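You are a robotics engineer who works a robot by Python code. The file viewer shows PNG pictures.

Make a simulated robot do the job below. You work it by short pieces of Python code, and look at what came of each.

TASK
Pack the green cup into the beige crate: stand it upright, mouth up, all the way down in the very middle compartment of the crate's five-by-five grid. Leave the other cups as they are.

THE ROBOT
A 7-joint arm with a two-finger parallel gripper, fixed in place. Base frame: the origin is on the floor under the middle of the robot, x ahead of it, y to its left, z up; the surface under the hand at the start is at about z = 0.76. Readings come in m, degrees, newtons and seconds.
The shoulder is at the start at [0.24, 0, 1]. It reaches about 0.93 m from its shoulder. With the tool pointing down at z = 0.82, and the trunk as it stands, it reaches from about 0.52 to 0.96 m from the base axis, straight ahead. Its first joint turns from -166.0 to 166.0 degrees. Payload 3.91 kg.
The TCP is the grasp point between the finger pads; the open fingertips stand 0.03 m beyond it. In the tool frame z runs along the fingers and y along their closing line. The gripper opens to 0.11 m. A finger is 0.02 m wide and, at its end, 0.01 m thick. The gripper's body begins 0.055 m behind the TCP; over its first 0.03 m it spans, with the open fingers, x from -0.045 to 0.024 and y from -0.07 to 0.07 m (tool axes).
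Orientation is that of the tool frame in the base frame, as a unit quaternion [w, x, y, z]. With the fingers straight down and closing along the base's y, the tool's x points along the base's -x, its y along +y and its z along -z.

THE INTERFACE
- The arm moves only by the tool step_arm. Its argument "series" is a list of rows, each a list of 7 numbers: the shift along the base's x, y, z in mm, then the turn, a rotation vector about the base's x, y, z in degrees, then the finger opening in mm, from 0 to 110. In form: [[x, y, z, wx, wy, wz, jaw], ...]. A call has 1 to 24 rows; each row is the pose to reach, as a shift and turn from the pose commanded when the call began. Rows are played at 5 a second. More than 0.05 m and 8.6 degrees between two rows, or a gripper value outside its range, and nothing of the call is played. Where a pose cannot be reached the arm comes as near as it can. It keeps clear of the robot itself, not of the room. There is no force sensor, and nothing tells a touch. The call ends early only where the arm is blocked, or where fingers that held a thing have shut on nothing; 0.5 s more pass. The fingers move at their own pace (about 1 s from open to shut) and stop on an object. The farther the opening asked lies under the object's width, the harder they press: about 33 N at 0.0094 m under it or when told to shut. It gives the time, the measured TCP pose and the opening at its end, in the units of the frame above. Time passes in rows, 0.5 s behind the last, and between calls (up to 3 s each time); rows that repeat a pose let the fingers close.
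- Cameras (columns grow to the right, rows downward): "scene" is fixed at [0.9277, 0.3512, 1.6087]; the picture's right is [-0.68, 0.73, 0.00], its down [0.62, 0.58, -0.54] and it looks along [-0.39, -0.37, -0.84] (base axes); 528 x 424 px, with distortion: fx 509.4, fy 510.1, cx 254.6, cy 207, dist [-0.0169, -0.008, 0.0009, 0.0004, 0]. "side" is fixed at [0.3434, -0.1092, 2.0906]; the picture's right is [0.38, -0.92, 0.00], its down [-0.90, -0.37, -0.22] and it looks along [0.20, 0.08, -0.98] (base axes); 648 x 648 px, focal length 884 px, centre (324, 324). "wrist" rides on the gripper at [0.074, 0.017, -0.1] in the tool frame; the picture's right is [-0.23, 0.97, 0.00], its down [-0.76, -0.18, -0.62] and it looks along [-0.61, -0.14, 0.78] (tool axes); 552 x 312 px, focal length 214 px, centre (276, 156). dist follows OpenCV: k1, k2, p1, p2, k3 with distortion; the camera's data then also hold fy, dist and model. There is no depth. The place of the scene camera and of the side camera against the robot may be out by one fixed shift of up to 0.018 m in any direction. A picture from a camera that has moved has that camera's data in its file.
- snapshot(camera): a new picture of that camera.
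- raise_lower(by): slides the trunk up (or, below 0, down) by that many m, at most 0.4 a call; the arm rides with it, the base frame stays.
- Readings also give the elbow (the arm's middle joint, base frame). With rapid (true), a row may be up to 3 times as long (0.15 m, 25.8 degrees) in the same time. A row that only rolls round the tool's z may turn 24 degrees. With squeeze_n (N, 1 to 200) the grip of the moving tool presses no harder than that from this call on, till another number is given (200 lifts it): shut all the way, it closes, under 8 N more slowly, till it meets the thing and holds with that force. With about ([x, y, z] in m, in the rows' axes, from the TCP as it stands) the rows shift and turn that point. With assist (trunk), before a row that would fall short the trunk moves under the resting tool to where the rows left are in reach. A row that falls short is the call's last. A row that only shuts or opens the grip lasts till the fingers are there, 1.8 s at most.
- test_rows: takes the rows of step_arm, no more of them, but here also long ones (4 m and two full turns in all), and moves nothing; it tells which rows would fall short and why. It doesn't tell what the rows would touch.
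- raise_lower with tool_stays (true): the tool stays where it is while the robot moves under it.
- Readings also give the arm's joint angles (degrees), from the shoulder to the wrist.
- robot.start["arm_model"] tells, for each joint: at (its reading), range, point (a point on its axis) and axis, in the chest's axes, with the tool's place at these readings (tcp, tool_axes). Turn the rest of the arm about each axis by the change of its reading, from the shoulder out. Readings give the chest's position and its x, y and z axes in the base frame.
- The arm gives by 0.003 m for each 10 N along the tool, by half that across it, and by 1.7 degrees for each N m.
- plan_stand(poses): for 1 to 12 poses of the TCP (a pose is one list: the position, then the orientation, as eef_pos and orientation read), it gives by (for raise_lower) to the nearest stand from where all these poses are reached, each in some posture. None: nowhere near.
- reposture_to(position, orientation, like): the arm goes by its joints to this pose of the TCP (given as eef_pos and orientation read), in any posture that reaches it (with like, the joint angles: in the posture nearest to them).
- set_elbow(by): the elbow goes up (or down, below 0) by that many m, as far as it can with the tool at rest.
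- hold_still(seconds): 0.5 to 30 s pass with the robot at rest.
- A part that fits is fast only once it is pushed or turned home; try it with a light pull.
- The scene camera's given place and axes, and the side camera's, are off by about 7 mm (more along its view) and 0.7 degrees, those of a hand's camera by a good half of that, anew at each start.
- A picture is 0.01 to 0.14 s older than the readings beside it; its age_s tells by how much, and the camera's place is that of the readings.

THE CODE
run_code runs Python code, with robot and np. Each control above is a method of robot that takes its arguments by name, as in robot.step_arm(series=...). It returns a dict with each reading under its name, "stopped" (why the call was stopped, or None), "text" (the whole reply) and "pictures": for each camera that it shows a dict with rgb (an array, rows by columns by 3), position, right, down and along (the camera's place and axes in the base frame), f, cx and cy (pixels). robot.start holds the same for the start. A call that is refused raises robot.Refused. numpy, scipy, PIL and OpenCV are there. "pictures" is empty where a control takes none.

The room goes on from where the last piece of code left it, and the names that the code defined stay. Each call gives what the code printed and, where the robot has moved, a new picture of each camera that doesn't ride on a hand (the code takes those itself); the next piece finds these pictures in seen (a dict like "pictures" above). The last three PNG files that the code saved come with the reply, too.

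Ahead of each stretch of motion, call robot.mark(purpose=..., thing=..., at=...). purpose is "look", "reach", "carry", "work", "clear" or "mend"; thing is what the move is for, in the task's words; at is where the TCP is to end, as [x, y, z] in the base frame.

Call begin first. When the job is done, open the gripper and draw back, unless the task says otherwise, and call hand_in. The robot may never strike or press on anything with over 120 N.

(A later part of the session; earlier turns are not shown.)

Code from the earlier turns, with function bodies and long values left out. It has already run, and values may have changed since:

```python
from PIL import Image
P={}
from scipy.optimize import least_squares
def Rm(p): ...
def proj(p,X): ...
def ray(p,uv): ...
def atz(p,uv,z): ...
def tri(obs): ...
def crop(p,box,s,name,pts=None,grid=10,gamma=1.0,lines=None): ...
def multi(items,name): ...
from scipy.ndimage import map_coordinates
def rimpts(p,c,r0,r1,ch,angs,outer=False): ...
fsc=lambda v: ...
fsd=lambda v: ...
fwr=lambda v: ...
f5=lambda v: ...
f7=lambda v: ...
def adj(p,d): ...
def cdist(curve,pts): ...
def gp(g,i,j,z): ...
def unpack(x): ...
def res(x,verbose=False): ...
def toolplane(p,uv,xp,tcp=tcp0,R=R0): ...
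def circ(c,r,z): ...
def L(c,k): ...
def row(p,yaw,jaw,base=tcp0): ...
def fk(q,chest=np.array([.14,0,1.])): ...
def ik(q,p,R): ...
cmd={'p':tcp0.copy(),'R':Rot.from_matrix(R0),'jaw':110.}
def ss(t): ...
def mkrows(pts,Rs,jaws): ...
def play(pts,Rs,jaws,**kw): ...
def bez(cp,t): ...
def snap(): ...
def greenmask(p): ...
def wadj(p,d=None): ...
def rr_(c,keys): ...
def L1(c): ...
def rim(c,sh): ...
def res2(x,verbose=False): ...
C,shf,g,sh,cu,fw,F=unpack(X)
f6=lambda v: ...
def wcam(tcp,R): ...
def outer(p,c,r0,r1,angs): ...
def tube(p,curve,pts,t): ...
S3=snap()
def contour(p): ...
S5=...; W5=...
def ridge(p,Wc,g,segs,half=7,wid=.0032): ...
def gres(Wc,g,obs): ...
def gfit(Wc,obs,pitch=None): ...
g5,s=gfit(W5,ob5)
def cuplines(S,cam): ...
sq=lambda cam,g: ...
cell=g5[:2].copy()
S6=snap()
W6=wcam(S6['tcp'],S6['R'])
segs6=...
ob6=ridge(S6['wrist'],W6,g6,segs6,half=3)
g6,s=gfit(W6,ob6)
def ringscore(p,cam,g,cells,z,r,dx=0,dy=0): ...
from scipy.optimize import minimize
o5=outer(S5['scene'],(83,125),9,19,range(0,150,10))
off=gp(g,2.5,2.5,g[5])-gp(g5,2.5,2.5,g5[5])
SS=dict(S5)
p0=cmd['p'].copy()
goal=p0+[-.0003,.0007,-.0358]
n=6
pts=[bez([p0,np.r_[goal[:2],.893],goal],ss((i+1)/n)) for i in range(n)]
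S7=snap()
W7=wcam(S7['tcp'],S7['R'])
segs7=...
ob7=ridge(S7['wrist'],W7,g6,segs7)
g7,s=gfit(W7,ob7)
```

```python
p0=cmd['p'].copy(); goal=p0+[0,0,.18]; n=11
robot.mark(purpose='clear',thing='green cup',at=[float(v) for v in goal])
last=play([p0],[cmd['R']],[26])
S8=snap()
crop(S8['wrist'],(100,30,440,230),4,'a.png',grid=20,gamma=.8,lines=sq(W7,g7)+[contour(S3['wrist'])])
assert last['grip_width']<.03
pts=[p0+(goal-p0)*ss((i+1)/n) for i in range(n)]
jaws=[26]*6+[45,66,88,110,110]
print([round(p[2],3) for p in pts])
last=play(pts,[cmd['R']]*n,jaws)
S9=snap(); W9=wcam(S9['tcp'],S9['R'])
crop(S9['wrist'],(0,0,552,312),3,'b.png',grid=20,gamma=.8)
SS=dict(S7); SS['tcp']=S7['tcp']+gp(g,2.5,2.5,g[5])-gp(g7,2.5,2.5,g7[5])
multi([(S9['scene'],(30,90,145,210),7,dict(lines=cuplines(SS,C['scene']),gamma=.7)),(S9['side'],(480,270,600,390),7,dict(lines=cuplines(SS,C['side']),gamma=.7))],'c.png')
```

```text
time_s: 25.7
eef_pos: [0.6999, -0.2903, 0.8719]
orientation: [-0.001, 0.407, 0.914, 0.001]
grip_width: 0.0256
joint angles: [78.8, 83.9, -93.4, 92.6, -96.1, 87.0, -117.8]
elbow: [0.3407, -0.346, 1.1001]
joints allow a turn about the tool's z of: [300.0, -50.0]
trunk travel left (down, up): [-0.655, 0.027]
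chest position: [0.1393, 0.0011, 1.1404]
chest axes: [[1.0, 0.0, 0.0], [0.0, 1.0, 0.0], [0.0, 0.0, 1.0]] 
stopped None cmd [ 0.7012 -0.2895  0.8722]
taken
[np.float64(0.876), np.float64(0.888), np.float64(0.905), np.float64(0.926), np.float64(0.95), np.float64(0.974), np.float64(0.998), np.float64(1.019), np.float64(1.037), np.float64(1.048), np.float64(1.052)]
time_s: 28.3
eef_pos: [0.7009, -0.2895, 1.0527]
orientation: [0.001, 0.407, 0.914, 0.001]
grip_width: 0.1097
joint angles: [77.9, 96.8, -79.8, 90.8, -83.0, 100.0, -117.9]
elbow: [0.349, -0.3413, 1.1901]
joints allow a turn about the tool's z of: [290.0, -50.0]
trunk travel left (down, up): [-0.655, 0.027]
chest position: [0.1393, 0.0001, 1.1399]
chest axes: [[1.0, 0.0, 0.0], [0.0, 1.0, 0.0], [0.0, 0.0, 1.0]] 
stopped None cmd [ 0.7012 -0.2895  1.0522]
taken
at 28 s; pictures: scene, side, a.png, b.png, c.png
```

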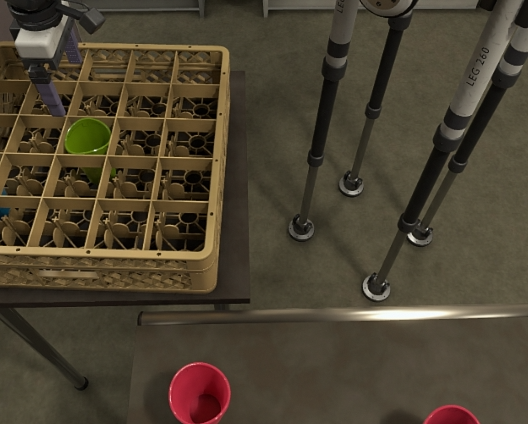

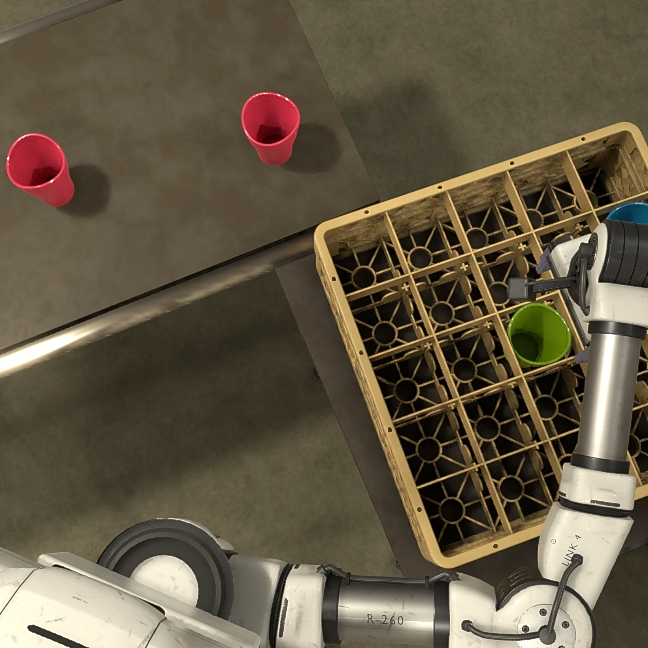

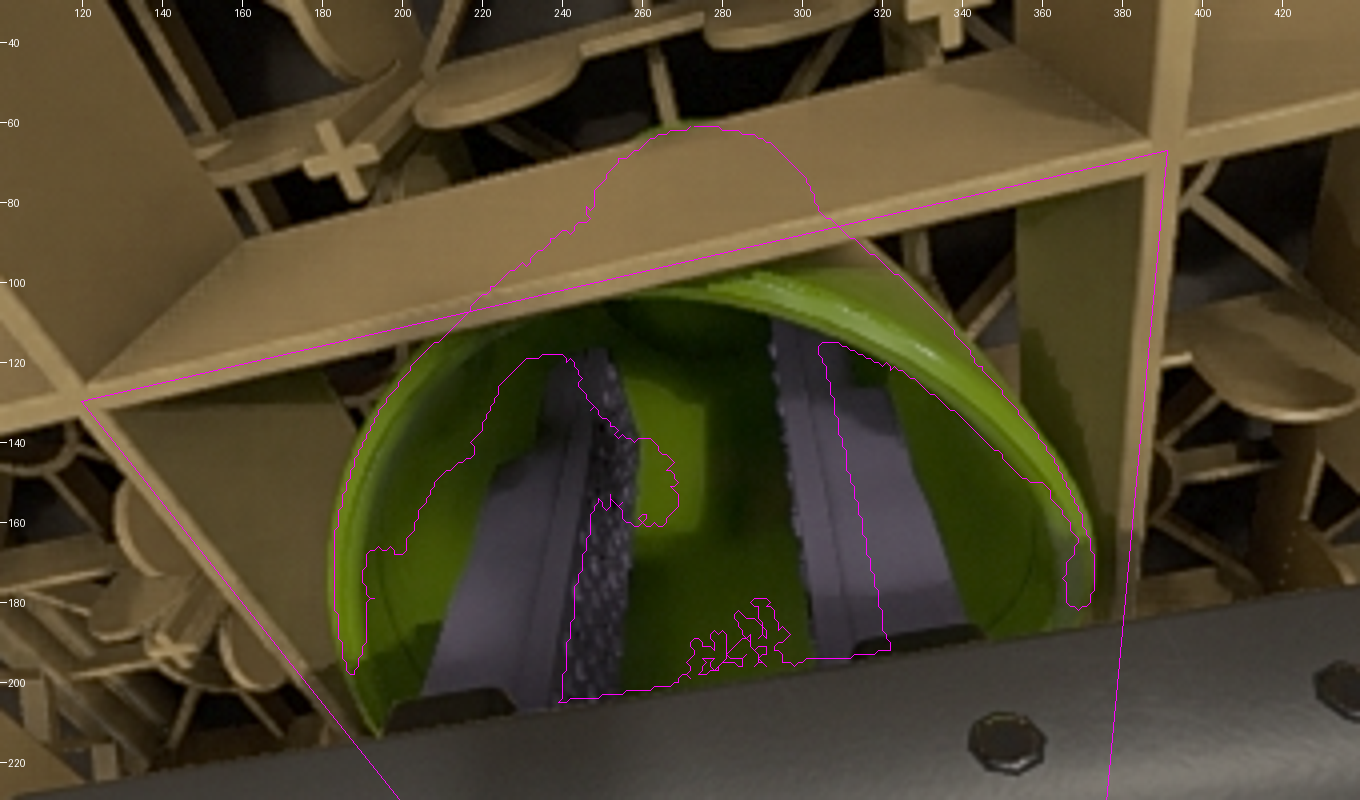

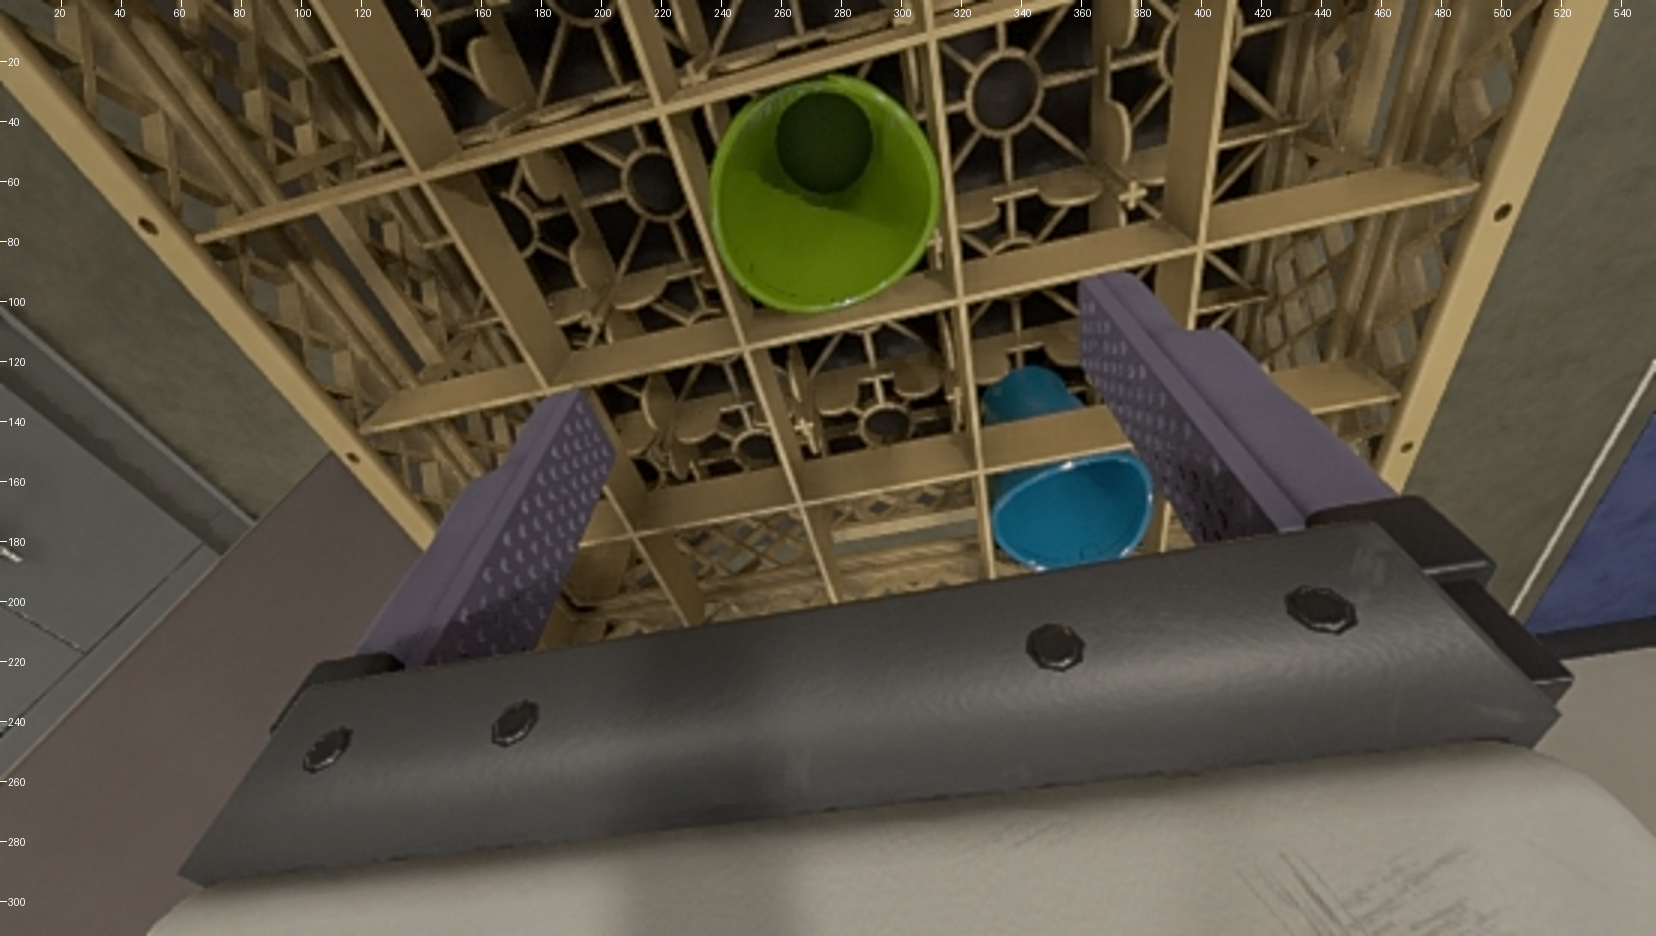

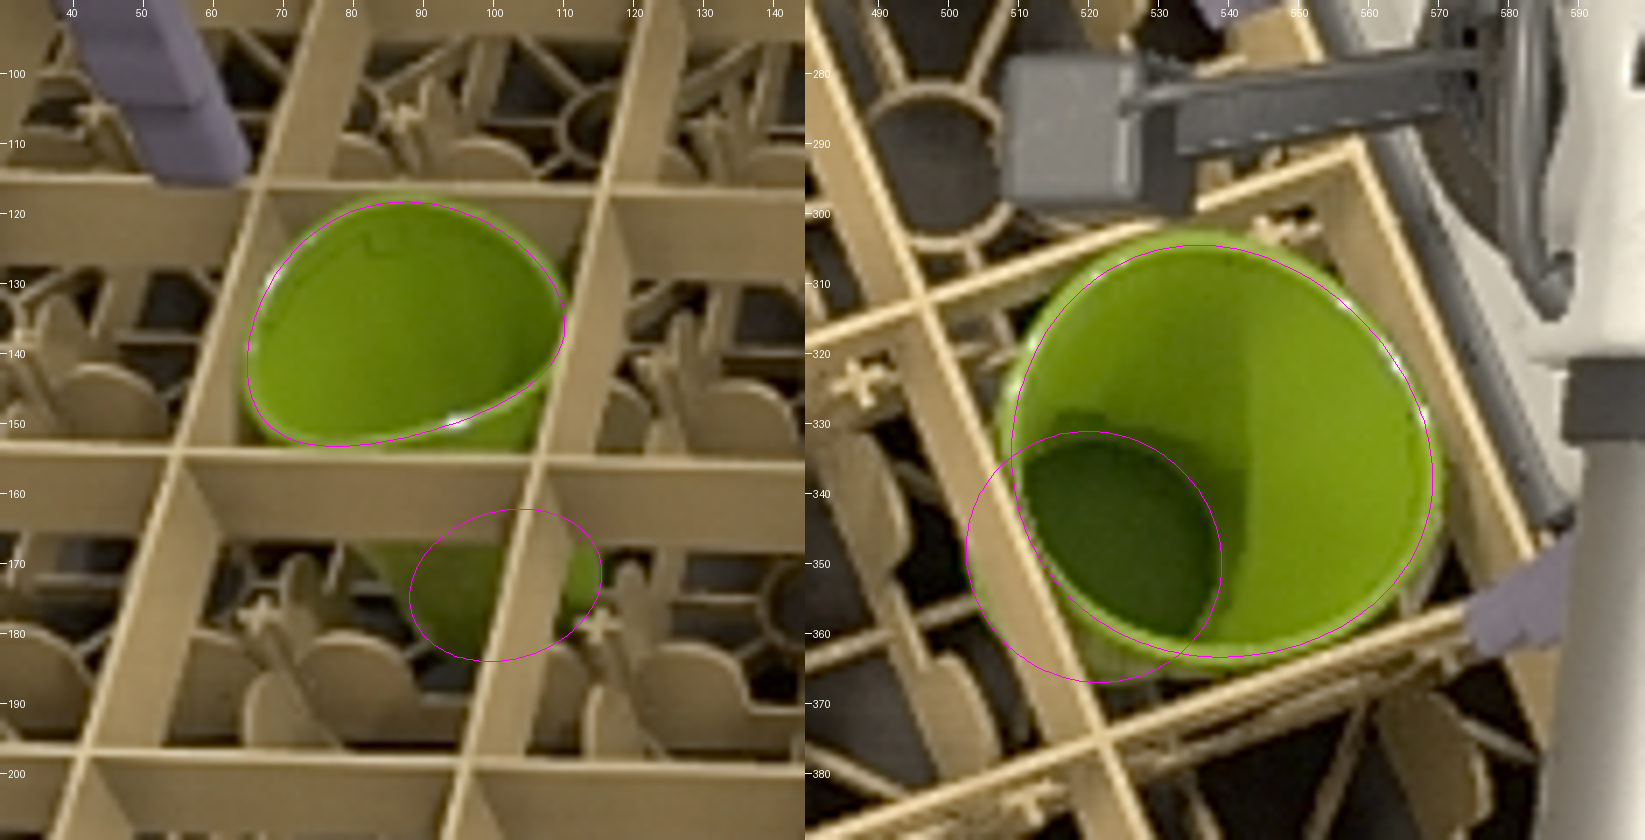

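```python
ob9=ridge(S9['wrist'],W9,g7,[(0,2,1.15,1.85),(0,2,3.15,3.85),(0,3,.1,.85),(0,3,1.6,1.9),(0,3,2.1,2.9),(0,3,3.1,3.7),(0,4,2.1,2.9),(1,1,2.15,2.85),(1,2,2.1,3.9),(1,3,2.1,3.9),(1,4,2.15,2.9)],half=4); g9,s=gfit(W9,ob9); print(g9,s.fun.std())
gpts=outer(S9['wrist'],(274,64),33,44,[a for a in range(0,360,10) if not 225<a<285])
s=least_squares(lambda c: tube(W9,rim(c[:3],[c[3],.0405,0,.0057]),gpts,.002),[*g9[:2],-1.18-.84,.898],x_scale=[.01,.01,1,.01],loss='soft_l1'); gr=s.x; print('green',gr,'off',gr[:2]-g9[:2],'rim above floor',gr[3]-(g9[5]-.117))
bpts=rimpts(S9['wrist'],(357,170),13,30,1,[a for a in range(0,360,10) if not (55<a<110 or 225<a<290)])
cb=gp(g9,4.5,1.5,0)
s=min([least_squares(lambda c: np.r_[cdist(proj(W9,rim(c[:3],[c[3],.0405,0,.0057])),bpts),(c[:2]-cb[:2])/.002],[*cb[:2],ph,.898],x_scale=[.01,.01,1,.01],loss='soft_l1') for ph in (0,1,2)],key=lambda s:s.cost); print('blue',s.x,s.cost)
crop(S9['wrist'],(210,10,410,200),5,'a.png',lines=[proj(W9,rim(c[:3],[c[3],.0405,0,.0057])) for c in (gr,s.x)])
d=[np.abs(S9[c]['rgb'].astype(int)-P[c]['rgb']).max(2) for c in ['scene','side']]
o=np.zeros((648,528+648),np.uint8); o[:424,:528]=np.clip(d[0]*3,0,255); o[:,528:]=np.clip(d[1]*3,0,255); Image.fromarray(o).save('b.png')
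```

```text
[ 0.7014 -0.29   -0.839   0.0911  0.091   0.9047  0.8356  0.788 ] 0.12018299470030364
green [ 0.7004 -0.289  -2.1034  0.9011] off [-0.001  0.001] rim above floor 0.1134233280170166
blue [ 0.8822 -0.3615  2.8719  0.9052] 27.073541296710427
at 28 s; pictures: a.png, b.png
```

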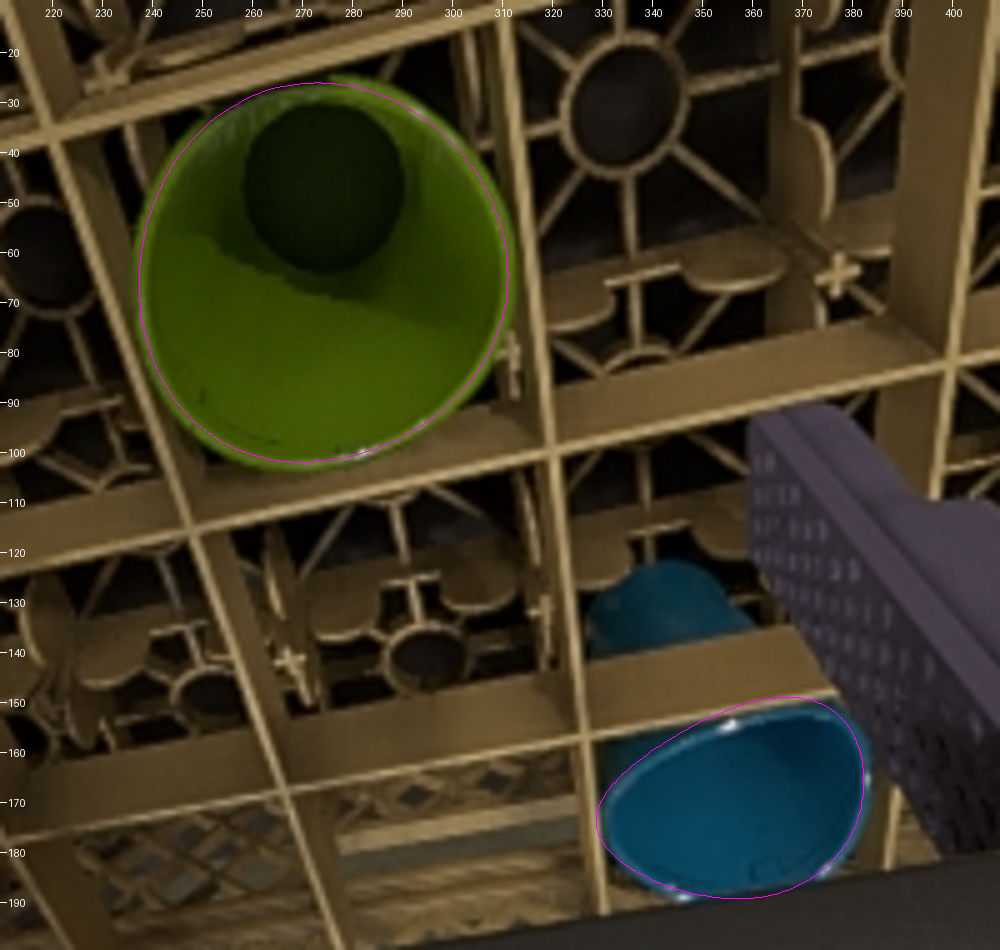

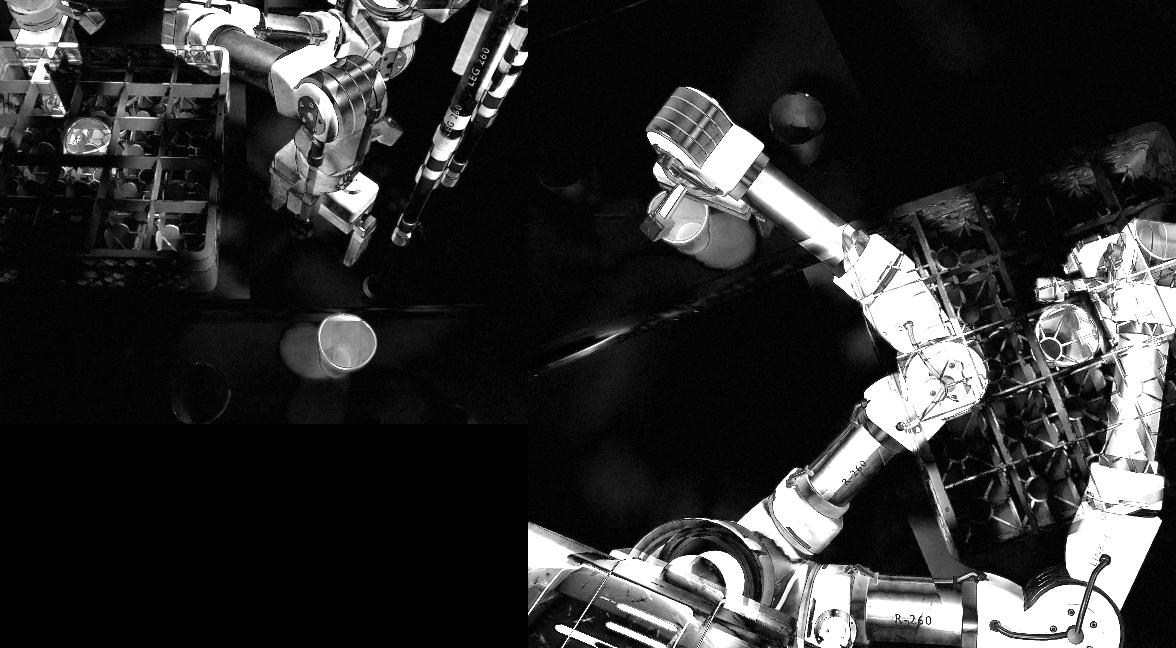

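Request:
hand_in()

```text
Handed in.
```

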